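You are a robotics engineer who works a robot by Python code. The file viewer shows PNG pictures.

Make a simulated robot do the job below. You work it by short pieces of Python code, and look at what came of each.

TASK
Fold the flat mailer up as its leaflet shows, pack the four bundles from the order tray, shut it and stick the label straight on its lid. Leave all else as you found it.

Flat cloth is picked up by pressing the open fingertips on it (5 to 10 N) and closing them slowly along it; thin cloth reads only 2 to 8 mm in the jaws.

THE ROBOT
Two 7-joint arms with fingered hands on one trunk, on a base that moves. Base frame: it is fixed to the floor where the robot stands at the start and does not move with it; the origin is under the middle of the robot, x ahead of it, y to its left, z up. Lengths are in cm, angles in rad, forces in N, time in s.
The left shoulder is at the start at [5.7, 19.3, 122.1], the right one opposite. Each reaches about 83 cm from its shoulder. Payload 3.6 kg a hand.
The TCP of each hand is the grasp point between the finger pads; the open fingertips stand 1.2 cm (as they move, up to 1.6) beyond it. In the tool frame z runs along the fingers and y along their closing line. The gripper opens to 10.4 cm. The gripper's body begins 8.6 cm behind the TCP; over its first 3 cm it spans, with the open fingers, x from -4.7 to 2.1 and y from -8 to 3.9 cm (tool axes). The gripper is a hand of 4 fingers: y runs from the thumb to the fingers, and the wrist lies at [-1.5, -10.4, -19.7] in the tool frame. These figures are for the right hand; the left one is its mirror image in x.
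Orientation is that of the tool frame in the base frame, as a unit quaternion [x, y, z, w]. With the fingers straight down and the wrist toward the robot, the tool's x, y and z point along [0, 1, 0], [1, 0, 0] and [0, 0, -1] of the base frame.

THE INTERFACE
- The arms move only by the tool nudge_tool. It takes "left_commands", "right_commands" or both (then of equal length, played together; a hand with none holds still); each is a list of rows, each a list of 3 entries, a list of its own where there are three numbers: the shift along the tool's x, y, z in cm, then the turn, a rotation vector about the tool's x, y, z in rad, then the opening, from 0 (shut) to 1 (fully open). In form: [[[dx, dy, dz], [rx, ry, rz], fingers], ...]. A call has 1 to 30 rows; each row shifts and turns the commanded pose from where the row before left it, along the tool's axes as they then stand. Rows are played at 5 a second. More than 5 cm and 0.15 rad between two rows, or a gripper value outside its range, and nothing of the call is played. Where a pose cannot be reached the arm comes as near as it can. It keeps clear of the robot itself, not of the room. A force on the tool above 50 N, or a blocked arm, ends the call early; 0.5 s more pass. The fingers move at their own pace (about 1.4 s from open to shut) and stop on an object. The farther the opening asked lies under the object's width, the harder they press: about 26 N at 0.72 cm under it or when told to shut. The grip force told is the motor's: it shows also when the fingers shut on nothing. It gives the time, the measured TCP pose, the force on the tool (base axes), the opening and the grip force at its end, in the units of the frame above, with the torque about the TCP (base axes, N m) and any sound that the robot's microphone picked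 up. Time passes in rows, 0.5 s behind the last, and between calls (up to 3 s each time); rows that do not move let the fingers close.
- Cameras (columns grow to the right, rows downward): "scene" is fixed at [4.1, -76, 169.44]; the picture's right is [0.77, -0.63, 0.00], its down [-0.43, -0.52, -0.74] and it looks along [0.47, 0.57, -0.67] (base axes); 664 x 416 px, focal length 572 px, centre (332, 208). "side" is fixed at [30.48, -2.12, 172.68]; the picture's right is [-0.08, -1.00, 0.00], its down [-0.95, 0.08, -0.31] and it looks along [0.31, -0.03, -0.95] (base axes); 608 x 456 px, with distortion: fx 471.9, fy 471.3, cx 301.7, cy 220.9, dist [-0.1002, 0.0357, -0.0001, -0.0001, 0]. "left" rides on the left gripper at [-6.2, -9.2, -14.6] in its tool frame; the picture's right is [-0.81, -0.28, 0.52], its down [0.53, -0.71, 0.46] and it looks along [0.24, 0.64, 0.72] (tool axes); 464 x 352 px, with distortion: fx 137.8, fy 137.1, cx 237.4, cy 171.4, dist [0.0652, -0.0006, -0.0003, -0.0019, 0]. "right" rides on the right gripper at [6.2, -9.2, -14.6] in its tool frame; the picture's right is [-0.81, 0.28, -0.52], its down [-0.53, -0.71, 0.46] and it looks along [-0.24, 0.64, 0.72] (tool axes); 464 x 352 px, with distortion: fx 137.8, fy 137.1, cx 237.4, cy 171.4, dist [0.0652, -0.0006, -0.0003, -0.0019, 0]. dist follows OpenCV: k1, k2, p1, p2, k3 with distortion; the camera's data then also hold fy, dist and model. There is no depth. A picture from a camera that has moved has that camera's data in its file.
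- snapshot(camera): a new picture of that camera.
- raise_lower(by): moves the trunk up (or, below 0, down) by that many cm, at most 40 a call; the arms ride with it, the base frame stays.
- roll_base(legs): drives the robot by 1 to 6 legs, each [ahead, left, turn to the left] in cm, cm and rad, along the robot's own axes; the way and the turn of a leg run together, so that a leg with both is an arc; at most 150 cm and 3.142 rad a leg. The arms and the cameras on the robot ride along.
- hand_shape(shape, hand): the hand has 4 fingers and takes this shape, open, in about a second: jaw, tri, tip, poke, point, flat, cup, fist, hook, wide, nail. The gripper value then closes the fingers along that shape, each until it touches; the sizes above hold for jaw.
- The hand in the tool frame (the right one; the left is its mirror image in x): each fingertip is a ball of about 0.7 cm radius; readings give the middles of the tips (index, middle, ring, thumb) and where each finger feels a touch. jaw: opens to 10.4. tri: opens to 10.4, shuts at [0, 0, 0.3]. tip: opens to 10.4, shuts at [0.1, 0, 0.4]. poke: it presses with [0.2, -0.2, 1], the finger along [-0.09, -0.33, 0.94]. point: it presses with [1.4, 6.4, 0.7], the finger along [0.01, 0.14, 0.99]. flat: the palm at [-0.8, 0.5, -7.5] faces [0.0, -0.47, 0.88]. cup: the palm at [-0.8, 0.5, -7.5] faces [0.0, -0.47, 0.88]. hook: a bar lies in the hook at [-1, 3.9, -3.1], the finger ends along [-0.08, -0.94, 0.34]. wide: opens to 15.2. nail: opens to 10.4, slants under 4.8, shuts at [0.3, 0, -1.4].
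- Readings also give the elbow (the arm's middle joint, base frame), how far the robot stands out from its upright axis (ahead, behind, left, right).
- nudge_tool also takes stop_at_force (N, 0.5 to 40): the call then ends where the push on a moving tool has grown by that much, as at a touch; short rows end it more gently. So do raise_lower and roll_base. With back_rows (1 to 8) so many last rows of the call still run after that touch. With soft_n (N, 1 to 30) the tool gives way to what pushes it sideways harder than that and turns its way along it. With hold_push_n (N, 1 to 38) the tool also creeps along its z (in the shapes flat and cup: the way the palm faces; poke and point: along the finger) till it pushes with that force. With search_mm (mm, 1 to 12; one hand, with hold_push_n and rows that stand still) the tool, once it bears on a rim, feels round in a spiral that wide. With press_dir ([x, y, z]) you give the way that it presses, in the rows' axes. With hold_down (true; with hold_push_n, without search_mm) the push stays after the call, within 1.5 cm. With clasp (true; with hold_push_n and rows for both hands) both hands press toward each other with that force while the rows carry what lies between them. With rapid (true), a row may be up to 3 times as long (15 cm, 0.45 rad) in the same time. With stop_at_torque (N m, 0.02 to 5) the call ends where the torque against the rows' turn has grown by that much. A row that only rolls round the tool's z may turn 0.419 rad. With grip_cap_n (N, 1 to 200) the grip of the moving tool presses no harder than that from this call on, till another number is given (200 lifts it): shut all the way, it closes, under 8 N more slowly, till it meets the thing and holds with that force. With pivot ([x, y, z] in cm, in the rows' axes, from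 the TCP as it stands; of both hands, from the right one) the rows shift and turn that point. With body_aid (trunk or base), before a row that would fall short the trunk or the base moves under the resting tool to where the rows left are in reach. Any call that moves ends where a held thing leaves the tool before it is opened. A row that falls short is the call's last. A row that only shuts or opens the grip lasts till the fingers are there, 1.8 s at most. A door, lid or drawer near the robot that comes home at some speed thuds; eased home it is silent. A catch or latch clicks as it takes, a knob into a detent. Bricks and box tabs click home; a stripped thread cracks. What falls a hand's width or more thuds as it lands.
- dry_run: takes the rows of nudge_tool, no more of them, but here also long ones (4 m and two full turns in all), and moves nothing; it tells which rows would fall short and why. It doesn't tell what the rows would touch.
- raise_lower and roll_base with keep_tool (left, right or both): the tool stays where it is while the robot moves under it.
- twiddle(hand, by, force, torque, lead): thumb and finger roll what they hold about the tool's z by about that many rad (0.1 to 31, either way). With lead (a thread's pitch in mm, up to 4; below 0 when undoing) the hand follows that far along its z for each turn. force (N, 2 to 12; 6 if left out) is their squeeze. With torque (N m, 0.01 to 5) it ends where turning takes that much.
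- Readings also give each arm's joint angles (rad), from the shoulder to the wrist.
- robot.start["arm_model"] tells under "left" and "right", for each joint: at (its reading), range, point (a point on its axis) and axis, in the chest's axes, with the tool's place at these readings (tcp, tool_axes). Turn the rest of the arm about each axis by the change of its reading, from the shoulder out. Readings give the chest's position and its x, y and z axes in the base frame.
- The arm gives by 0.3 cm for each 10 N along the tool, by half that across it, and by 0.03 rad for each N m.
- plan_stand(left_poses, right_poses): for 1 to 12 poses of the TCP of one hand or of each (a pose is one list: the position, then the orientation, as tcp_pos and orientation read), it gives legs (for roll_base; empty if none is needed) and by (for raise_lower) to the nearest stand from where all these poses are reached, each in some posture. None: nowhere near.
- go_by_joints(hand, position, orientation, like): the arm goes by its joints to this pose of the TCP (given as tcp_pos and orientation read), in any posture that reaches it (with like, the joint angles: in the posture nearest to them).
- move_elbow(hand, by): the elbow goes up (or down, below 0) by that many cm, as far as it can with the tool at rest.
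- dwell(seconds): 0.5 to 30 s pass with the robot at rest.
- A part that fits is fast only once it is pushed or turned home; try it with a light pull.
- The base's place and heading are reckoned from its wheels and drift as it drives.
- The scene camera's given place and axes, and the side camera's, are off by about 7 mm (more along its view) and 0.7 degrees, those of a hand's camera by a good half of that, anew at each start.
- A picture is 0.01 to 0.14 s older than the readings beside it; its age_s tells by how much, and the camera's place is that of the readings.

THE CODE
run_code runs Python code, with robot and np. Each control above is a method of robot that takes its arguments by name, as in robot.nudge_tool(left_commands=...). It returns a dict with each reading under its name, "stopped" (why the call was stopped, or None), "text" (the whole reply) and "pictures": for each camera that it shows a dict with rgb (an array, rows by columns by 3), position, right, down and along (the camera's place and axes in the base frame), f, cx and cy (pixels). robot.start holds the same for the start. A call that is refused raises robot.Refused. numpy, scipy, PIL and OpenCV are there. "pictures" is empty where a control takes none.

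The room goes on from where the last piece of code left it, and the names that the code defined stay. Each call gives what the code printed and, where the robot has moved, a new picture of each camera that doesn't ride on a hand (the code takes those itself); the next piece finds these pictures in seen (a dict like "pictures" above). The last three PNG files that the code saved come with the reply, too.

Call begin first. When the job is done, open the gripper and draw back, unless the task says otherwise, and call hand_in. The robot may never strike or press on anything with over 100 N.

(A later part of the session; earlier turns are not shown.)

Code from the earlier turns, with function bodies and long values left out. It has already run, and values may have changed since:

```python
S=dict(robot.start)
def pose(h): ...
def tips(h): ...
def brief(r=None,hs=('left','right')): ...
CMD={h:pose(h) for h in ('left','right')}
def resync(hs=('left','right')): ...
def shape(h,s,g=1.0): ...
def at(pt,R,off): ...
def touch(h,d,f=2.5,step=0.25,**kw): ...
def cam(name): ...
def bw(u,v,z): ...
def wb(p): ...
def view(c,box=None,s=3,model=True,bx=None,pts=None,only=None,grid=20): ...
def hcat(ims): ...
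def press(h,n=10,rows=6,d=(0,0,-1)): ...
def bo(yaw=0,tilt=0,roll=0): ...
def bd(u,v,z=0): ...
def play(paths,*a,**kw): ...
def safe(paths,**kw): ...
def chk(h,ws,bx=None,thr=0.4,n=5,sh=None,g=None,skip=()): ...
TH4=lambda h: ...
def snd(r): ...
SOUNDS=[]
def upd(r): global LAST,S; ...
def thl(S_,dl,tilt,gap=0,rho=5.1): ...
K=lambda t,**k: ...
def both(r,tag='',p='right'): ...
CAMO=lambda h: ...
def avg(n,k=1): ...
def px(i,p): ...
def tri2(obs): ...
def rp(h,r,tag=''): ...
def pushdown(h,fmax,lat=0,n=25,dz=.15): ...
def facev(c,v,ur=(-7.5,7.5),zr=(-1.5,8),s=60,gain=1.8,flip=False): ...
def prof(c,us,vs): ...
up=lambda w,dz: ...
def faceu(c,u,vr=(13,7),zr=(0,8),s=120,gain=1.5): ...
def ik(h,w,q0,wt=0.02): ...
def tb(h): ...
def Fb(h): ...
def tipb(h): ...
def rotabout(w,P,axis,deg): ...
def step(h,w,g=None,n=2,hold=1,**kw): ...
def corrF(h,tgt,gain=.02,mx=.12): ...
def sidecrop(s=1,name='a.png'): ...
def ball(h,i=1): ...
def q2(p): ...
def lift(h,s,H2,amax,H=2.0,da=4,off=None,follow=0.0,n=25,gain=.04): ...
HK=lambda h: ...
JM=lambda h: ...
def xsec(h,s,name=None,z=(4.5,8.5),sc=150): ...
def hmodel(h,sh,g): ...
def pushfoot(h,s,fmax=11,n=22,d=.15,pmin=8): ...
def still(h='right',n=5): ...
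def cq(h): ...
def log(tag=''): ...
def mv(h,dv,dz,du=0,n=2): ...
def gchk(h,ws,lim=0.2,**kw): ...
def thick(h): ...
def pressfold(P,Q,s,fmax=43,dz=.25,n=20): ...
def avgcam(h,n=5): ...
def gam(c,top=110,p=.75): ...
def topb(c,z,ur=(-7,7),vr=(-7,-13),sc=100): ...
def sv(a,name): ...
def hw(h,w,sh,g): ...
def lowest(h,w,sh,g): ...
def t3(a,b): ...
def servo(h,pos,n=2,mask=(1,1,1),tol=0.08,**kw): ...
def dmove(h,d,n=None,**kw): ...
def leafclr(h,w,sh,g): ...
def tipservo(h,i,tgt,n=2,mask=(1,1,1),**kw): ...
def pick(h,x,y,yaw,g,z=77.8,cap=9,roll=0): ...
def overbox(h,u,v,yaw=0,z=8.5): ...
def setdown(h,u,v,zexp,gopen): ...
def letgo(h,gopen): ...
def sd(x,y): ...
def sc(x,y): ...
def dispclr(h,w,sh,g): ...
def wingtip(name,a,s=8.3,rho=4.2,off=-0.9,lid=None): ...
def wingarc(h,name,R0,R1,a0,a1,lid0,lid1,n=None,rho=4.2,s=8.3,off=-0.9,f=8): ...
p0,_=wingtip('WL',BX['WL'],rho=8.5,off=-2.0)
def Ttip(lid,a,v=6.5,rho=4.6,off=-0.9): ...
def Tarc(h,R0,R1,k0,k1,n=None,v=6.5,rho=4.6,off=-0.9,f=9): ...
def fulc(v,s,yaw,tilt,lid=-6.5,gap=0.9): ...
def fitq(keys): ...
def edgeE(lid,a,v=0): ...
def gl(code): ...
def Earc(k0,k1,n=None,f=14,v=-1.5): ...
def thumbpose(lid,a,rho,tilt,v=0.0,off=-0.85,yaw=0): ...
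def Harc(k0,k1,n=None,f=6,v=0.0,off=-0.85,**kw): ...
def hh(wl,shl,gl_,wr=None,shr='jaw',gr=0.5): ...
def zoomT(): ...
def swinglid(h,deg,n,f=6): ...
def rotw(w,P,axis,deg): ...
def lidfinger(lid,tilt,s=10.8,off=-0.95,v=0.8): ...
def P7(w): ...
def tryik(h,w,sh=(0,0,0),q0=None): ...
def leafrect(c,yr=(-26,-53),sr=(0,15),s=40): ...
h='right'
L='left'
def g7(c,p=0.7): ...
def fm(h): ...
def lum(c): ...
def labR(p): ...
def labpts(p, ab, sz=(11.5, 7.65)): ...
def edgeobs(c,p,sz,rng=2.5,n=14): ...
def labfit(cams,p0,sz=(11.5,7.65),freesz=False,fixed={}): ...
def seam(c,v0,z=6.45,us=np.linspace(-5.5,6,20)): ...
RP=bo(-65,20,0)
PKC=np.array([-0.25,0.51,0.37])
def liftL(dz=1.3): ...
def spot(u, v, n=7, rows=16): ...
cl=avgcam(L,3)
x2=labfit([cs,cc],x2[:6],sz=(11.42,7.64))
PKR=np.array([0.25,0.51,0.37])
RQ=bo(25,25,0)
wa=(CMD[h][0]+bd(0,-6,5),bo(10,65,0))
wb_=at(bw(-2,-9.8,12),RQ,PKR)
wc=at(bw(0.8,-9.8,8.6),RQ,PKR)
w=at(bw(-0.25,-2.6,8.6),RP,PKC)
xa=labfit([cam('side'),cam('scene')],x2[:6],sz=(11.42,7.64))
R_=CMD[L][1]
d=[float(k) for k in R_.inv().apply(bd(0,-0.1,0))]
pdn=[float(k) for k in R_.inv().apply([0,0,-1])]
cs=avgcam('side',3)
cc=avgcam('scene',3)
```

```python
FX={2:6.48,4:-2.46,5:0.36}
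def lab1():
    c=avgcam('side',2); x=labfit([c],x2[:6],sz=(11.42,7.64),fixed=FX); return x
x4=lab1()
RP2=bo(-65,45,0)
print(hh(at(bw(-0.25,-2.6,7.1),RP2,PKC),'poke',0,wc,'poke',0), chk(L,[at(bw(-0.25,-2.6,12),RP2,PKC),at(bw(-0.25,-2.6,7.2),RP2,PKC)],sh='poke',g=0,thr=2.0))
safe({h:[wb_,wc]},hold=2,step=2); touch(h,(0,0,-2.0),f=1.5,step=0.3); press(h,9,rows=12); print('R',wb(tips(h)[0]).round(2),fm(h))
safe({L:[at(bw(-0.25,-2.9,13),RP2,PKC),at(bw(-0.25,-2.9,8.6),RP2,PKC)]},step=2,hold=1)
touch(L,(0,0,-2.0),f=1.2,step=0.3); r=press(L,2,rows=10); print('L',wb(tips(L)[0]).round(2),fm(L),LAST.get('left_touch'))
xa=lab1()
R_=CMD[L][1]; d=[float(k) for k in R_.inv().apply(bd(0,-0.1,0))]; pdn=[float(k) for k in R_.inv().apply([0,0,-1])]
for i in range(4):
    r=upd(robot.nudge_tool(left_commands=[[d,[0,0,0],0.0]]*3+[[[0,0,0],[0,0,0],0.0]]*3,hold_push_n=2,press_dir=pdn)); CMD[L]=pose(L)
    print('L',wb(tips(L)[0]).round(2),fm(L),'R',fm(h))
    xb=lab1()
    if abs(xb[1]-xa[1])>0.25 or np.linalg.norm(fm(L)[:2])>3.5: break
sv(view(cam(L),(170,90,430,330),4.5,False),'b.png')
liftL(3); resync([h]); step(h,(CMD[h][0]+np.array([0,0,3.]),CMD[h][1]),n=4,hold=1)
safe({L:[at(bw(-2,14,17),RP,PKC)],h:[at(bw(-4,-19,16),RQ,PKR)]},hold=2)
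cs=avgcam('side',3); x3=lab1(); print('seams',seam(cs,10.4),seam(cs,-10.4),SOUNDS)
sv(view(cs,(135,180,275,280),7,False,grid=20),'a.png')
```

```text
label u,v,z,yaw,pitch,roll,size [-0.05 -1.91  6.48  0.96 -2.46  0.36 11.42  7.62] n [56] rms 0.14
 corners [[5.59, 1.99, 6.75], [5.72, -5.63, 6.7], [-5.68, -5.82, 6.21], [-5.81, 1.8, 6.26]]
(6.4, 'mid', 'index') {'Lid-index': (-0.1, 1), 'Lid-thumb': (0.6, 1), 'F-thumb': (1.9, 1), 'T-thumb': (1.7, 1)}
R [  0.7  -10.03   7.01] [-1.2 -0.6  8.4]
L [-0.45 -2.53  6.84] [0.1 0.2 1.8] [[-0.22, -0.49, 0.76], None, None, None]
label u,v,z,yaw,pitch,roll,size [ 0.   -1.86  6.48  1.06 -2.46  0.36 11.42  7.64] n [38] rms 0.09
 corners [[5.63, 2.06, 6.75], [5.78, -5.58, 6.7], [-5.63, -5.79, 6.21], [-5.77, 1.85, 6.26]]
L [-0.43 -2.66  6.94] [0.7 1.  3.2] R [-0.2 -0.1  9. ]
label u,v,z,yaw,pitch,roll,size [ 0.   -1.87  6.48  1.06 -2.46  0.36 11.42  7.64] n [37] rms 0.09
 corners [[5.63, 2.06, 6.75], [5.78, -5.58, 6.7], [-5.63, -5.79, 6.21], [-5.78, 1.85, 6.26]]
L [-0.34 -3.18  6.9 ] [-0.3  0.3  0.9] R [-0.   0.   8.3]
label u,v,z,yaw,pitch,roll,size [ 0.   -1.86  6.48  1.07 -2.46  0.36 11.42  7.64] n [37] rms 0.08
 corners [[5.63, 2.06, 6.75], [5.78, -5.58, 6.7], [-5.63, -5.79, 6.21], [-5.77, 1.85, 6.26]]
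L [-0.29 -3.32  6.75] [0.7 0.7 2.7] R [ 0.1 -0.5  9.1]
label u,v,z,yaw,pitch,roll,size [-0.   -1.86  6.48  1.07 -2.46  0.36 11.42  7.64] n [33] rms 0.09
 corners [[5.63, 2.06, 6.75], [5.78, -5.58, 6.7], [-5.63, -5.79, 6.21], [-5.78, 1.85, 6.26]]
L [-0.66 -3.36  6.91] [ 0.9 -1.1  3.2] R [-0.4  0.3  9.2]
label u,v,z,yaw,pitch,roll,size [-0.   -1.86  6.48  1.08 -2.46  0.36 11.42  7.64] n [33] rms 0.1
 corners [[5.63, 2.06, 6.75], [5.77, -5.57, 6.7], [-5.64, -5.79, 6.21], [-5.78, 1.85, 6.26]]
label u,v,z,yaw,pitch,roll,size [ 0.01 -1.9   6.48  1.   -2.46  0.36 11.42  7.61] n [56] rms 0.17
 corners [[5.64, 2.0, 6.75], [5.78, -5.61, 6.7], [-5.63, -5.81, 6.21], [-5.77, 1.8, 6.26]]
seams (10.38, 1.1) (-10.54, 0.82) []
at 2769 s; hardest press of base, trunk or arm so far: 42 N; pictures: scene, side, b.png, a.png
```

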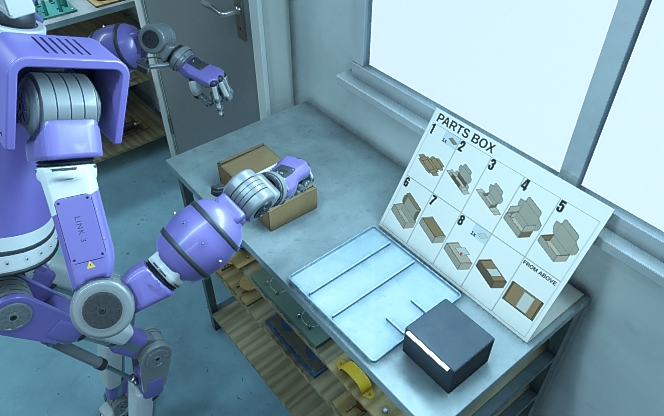

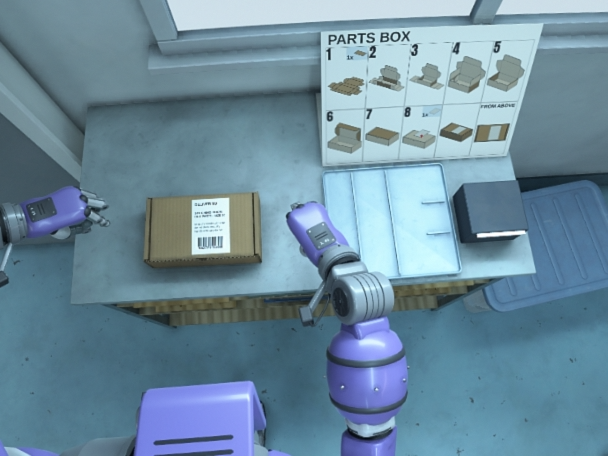

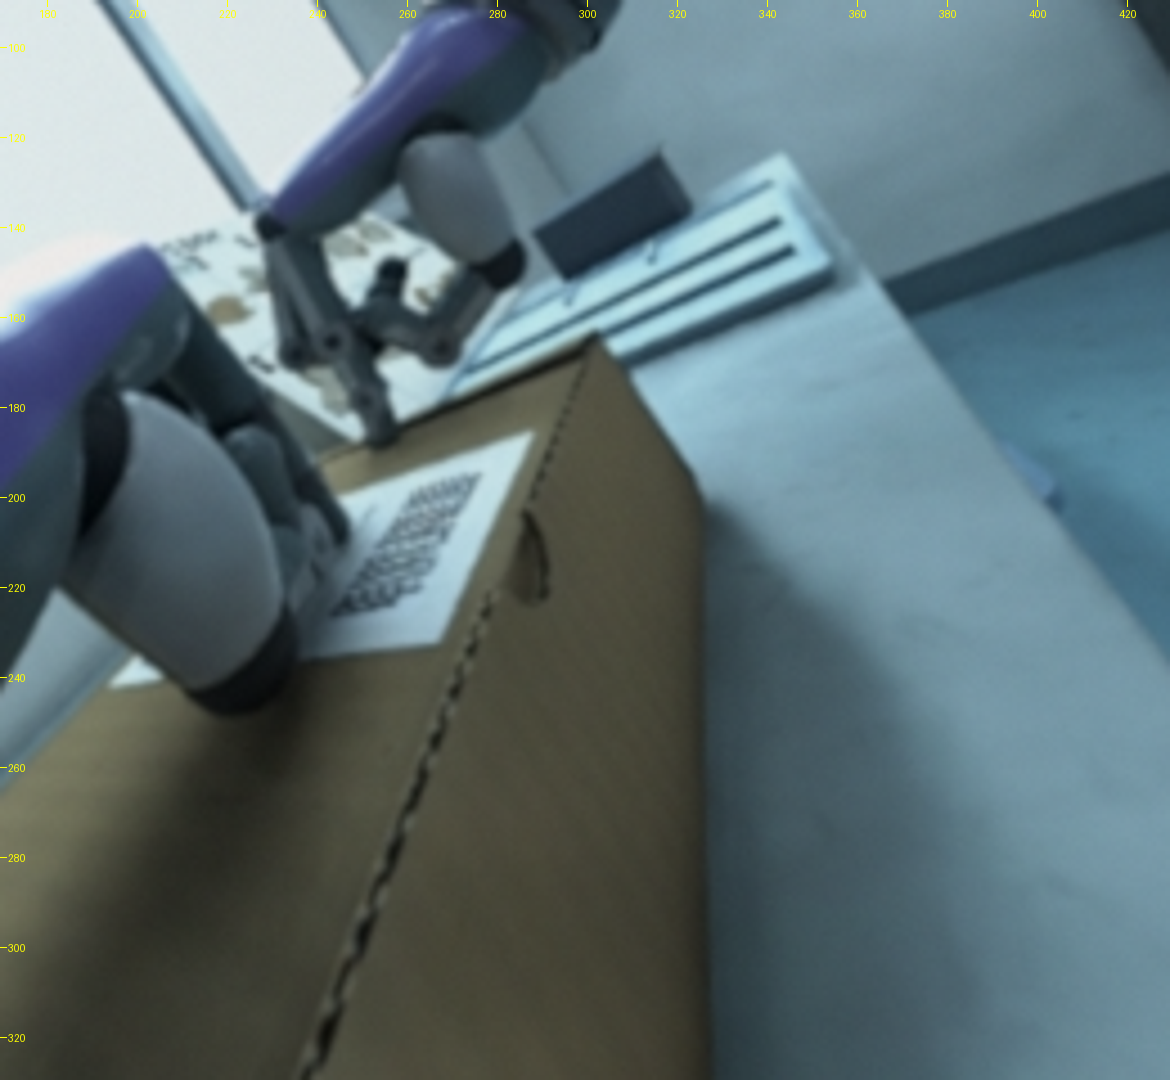

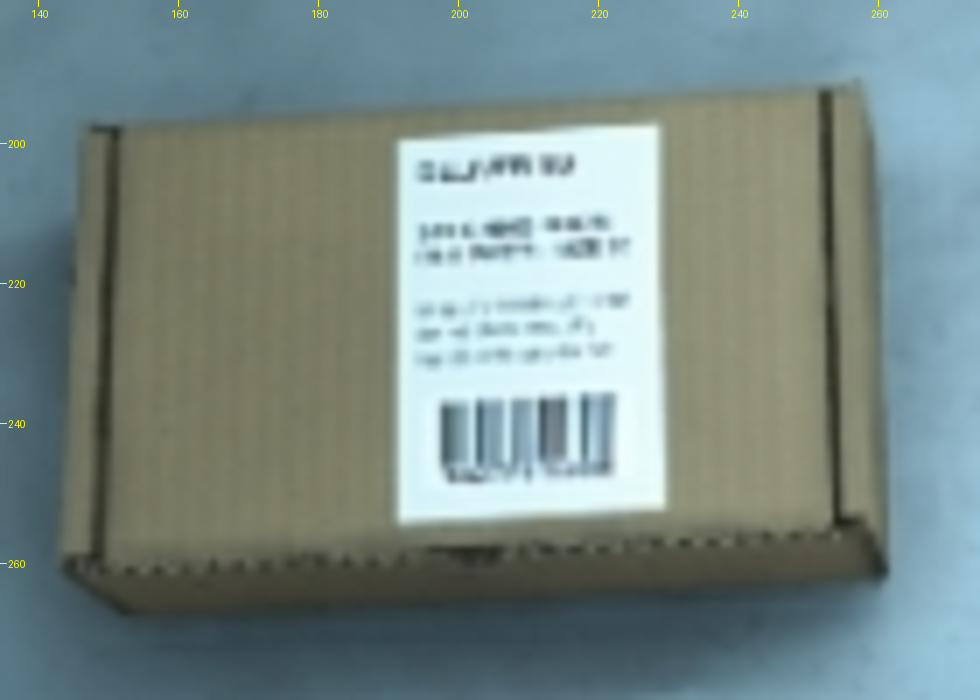

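```python
safe({L:[at(bw(0.5,-2.9,13),RP,PKC)]},step=2)
c1=spot(0.8,-2.1,12,rows=18)
safe({L:[(CMD[L][0]+np.array([0,0,6.]),CMD[L][1])]})
wl=(np.array([47.,44.,100.]),bo(-30,30,0)); wr=(np.array([47.,-4.,98.]),bo(10,40,0))
print(tryik(L,wl),tryik(h,wr))
safe({L:[wl],h:[wr]},hold=1)
shape(L,'jaw',1.0); shape(h,'jaw',1.0); resync()
r=upd(robot.nudge_tool(left_commands=[[[0,0,0],[0,0,0],1.0]]*4,right_commands=[[[0,0,0],[0,0,0],1.0]]*4))
r=upd(robot.dwell(seconds=15)); brief(r)
cs=avgcam('side',3); cc=avgcam('scene',3)
x5=labfit([cs,cc],x3[:6],sz=(11.42,7.64)); print('seams',seam(cs,10.4),seam(cs,-10.4),SOUNDS)
sv(hcat([view(cs,(135,180,275,280),5,False,grid=20),view(cc,(205,130,330,235),5,False,grid=20)]),'a.png')
p0=robot.start['pictures']
sv(np.vstack([np.hstack([np.asarray(p0['side']['rgb']).astype(np.uint8),cs['rgb']])]),'b.png')
sv(np.hstack([np.asarray(p0['scene']['rgb']).astype(np.uint8),cc['rgb']]),'c.png')
```

```text
(0.8, -2.1) touch [ 0.41 -2.5   7.13] pressed [ 0.45 -2.53  7.1 ] [-1.4  2.1 11.3] None
(array([-0.03,  0.27,  0.6 ,  2.48,  1.49, -1.26, -0.64]), np.float64(0.264), 'elb', array([10., 55., 95.]), 'wr', array([ 35.,  60., 109.]), 'marg', 0.03) (array([-0.32,  0.12,  0.74,  2.48,  1.41, -0.75, -0.78]), np.float64(0.079), 'elb', array([ 1.,  1., 98.]), 'wr', array([ 27., -10., 105.]), 'marg', 0.03)
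Traceback (most recent call last):
  File "code334", line 6, in <module>
    safe({L:[wl],h:[wr]},hold=1)
    ~~~~^^^^^^^^^^^^^^^^^^^^^^^^
  File "code50", line 22, in safe
    if 'every row' not in t: raise RuntimeError(t)
                             ^^^^^^^^^^^^^^^^^^^^^
RuntimeError: left hand would fall short: row 8, 9, 10, 11, 12 (row 8: joint 4 at its end (1 is at the shoulder); short by 0.6 cm and 0.017 rad; the last pose is in reach with the trunk moved by 5.0 cm; with body_aid the robot looks for a place from which the rows are in reach)
right hand would fall short: row 12 (row 12: joint 4 at its end (1 is at the shoulder); short by 1.0 cm and 0.035 rad; the last pose is in reach with the trunk moved by 5.0 cm; with body_aid the robot looks for a place from which the rows are in reach)
left fingertips at the last pose, as now bent (base frame): [[47.2, 43.6, 99.3], [45.5, 46.0, 103.5], [45.8, 47.8, 104.0], [45.0, 44.6, 103.0]]
right fingertips at the last pose, as now bent (base frame): [[47.4, -3.6, 97.5], [44.1, -5.2, 101.1], [43.5, -6.9, 101.5], [44.3, -3.7, 100.6]]
at 2781 s; hardest press of base, trunk or arm so far: 42 N; pictures: scene, side
```

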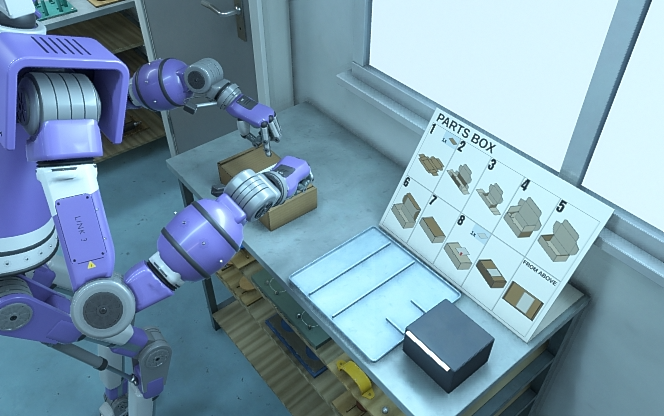

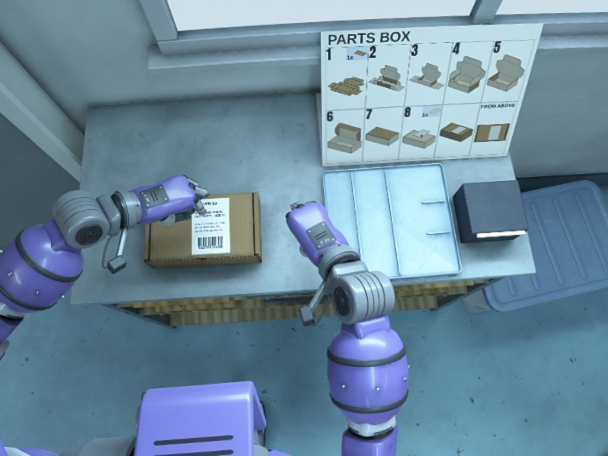

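```python
wl=(np.array([56.,40.,97.]),bo(-40,30,0)); wr=(np.array([54.,-5.,96.]),bo(10,40,0))
print(tryik(L,wl),tryik(h,wr))
safe({L:[wl],h:[wr]},hold=1)
shape(L,'jaw',1.0); shape(h,'jaw',1.0); resync()
r=upd(robot.roll_base(legs=[[-13,0,0]],stop_at_force=10)); resync(); print(r['stopped'],S['robot x, y, heading'])
r=upd(robot.dwell(seconds=15)); brief(r)
cs=avgcam('side',3); cc=avgcam('scene',3)
x5=labfit([cs,cc],x3[:6],sz=(11.42,7.64)); print('seams',seam(cs,10.4),seam(cs,-10.4),SOUNDS)
sv(hcat([view(cs,(135,180,275,280),5,False,grid=20),view(cc,(205,130,330,235),5,False,grid=20)]),'a.png')
p0=robot.start['pictures']
sv(np.hstack([np.asarray(p0['side']['rgb']).astype(np.uint8),cs['rgb']]),'b.png')
sv(np.hstack([np.asarray(p0['scene']['rgb']).astype(np.uint8),cc['rgb']]),'c.png')
```

```text
(array([ 0.21,  0.63,  0.07,  2.37,  1.05, -0.93, -0.31]), np.float64(0.001), 'elb', array([18., 64., 97.]), 'wr', array([ 43.,  54., 109.]), 'marg', 0.14) (array([-0.1 ,  0.23,  0.56,  2.37,  1.02, -0.74, -0.5 ]), np.float64(0.0), 'elb', array([ 7., -2., 95.]), 'wr', array([ 34.,  -9., 104.]), 'marg', 0.14)
None [1.68, 26.3, -0.011]
L [43.6  40.13 96.6 ] F [-0.6 -0.5  0.3] T [0.   0.02 0.  ] w 10.39 g 0.0 q [ 0.26  1.   -0.16  2.36  0.94 -0.6   0.  ]
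R [41.51 -4.82 95.68] F [0.5 0.  0. ] T [-0.02  0.    0.03] w 9.71 g 0.1 q [-0.11  0.25  0.55  2.36  1.01 -0.72 -0.49]
label u,v,z,yaw,pitch,roll,size [ 0.   -1.91  6.49  0.97 -2.46  0.37 11.42  7.62] n [56, 41] rms 0.16
 corners [[5.64, 2.0, 6.76], [5.78, -5.62, 6.71], [-5.63, -5.81, 6.22], [-5.77, 1.81, 6.27]]
seams (10.37, 1.07) (-10.55, 0.81) []
at 2808 s; hardest press of base, trunk or arm so far: 42 N; pictures: scene, side, a.png, b.png, c.png
```

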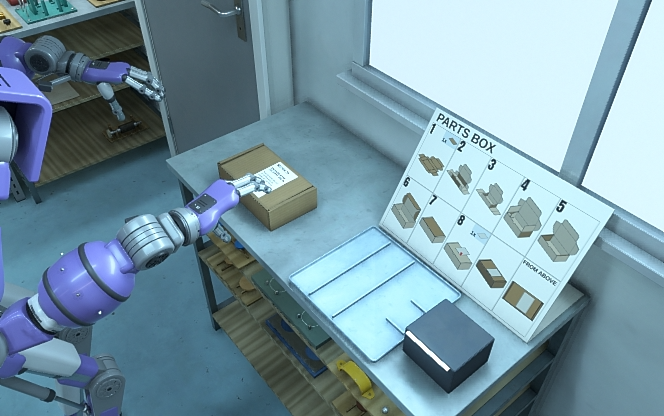

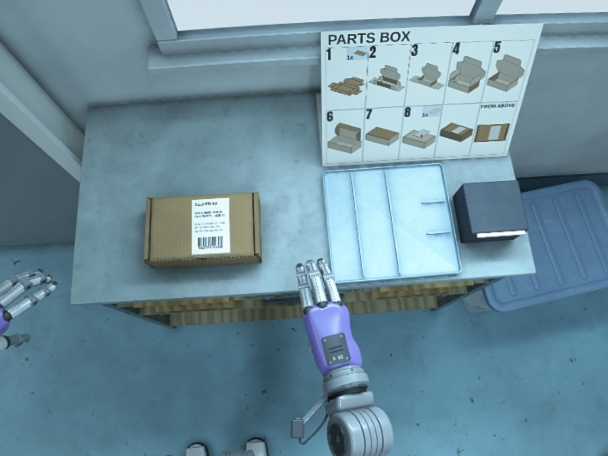

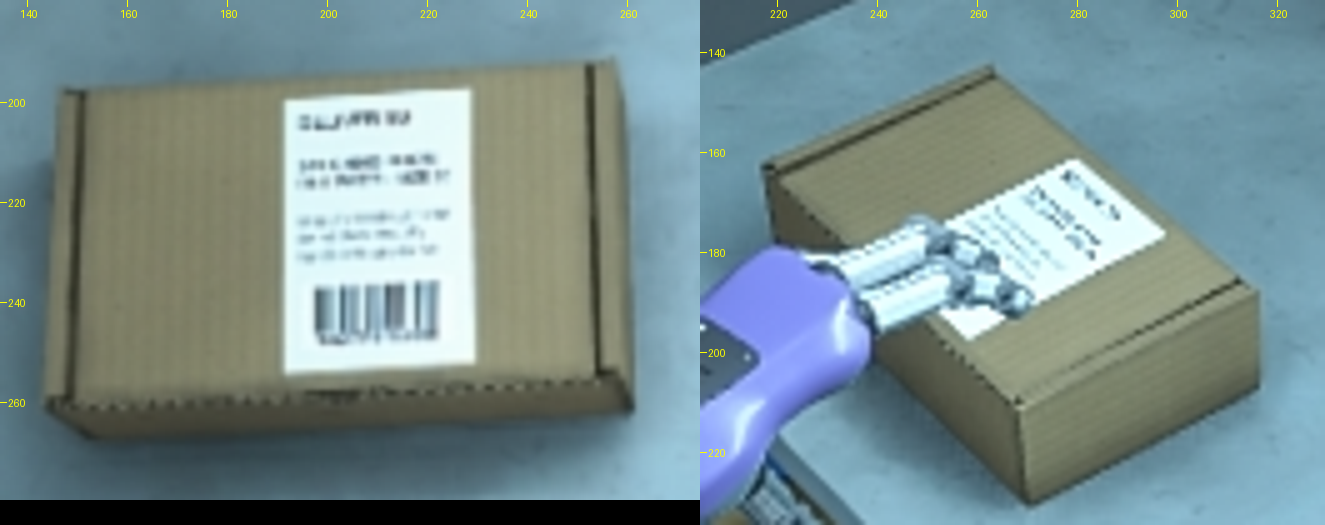

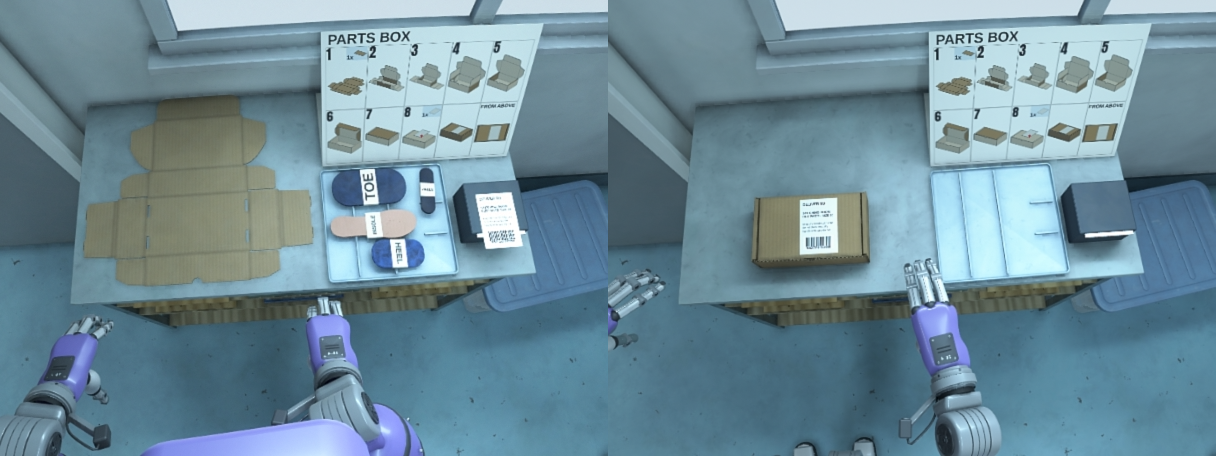

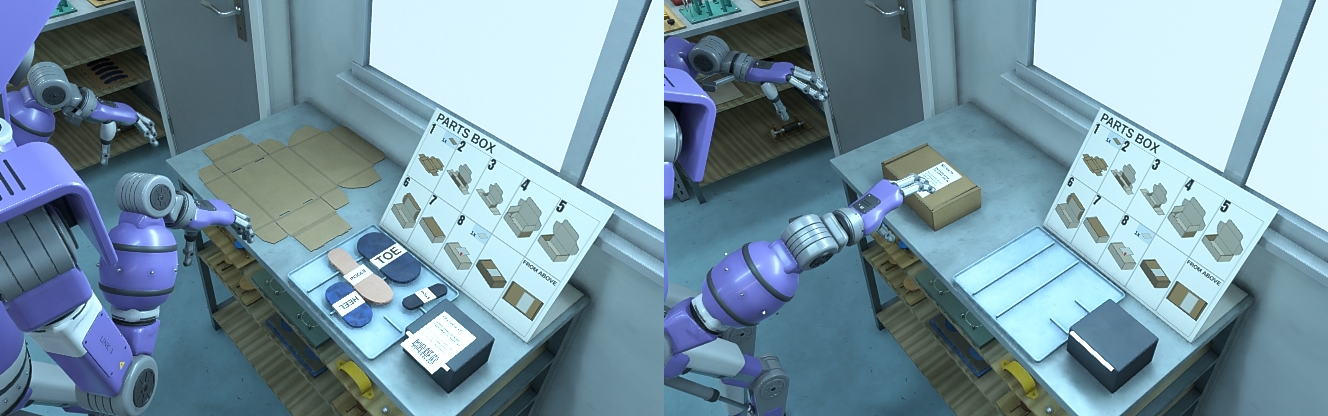

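Request:
hand_in()

```text
Handed in.
```

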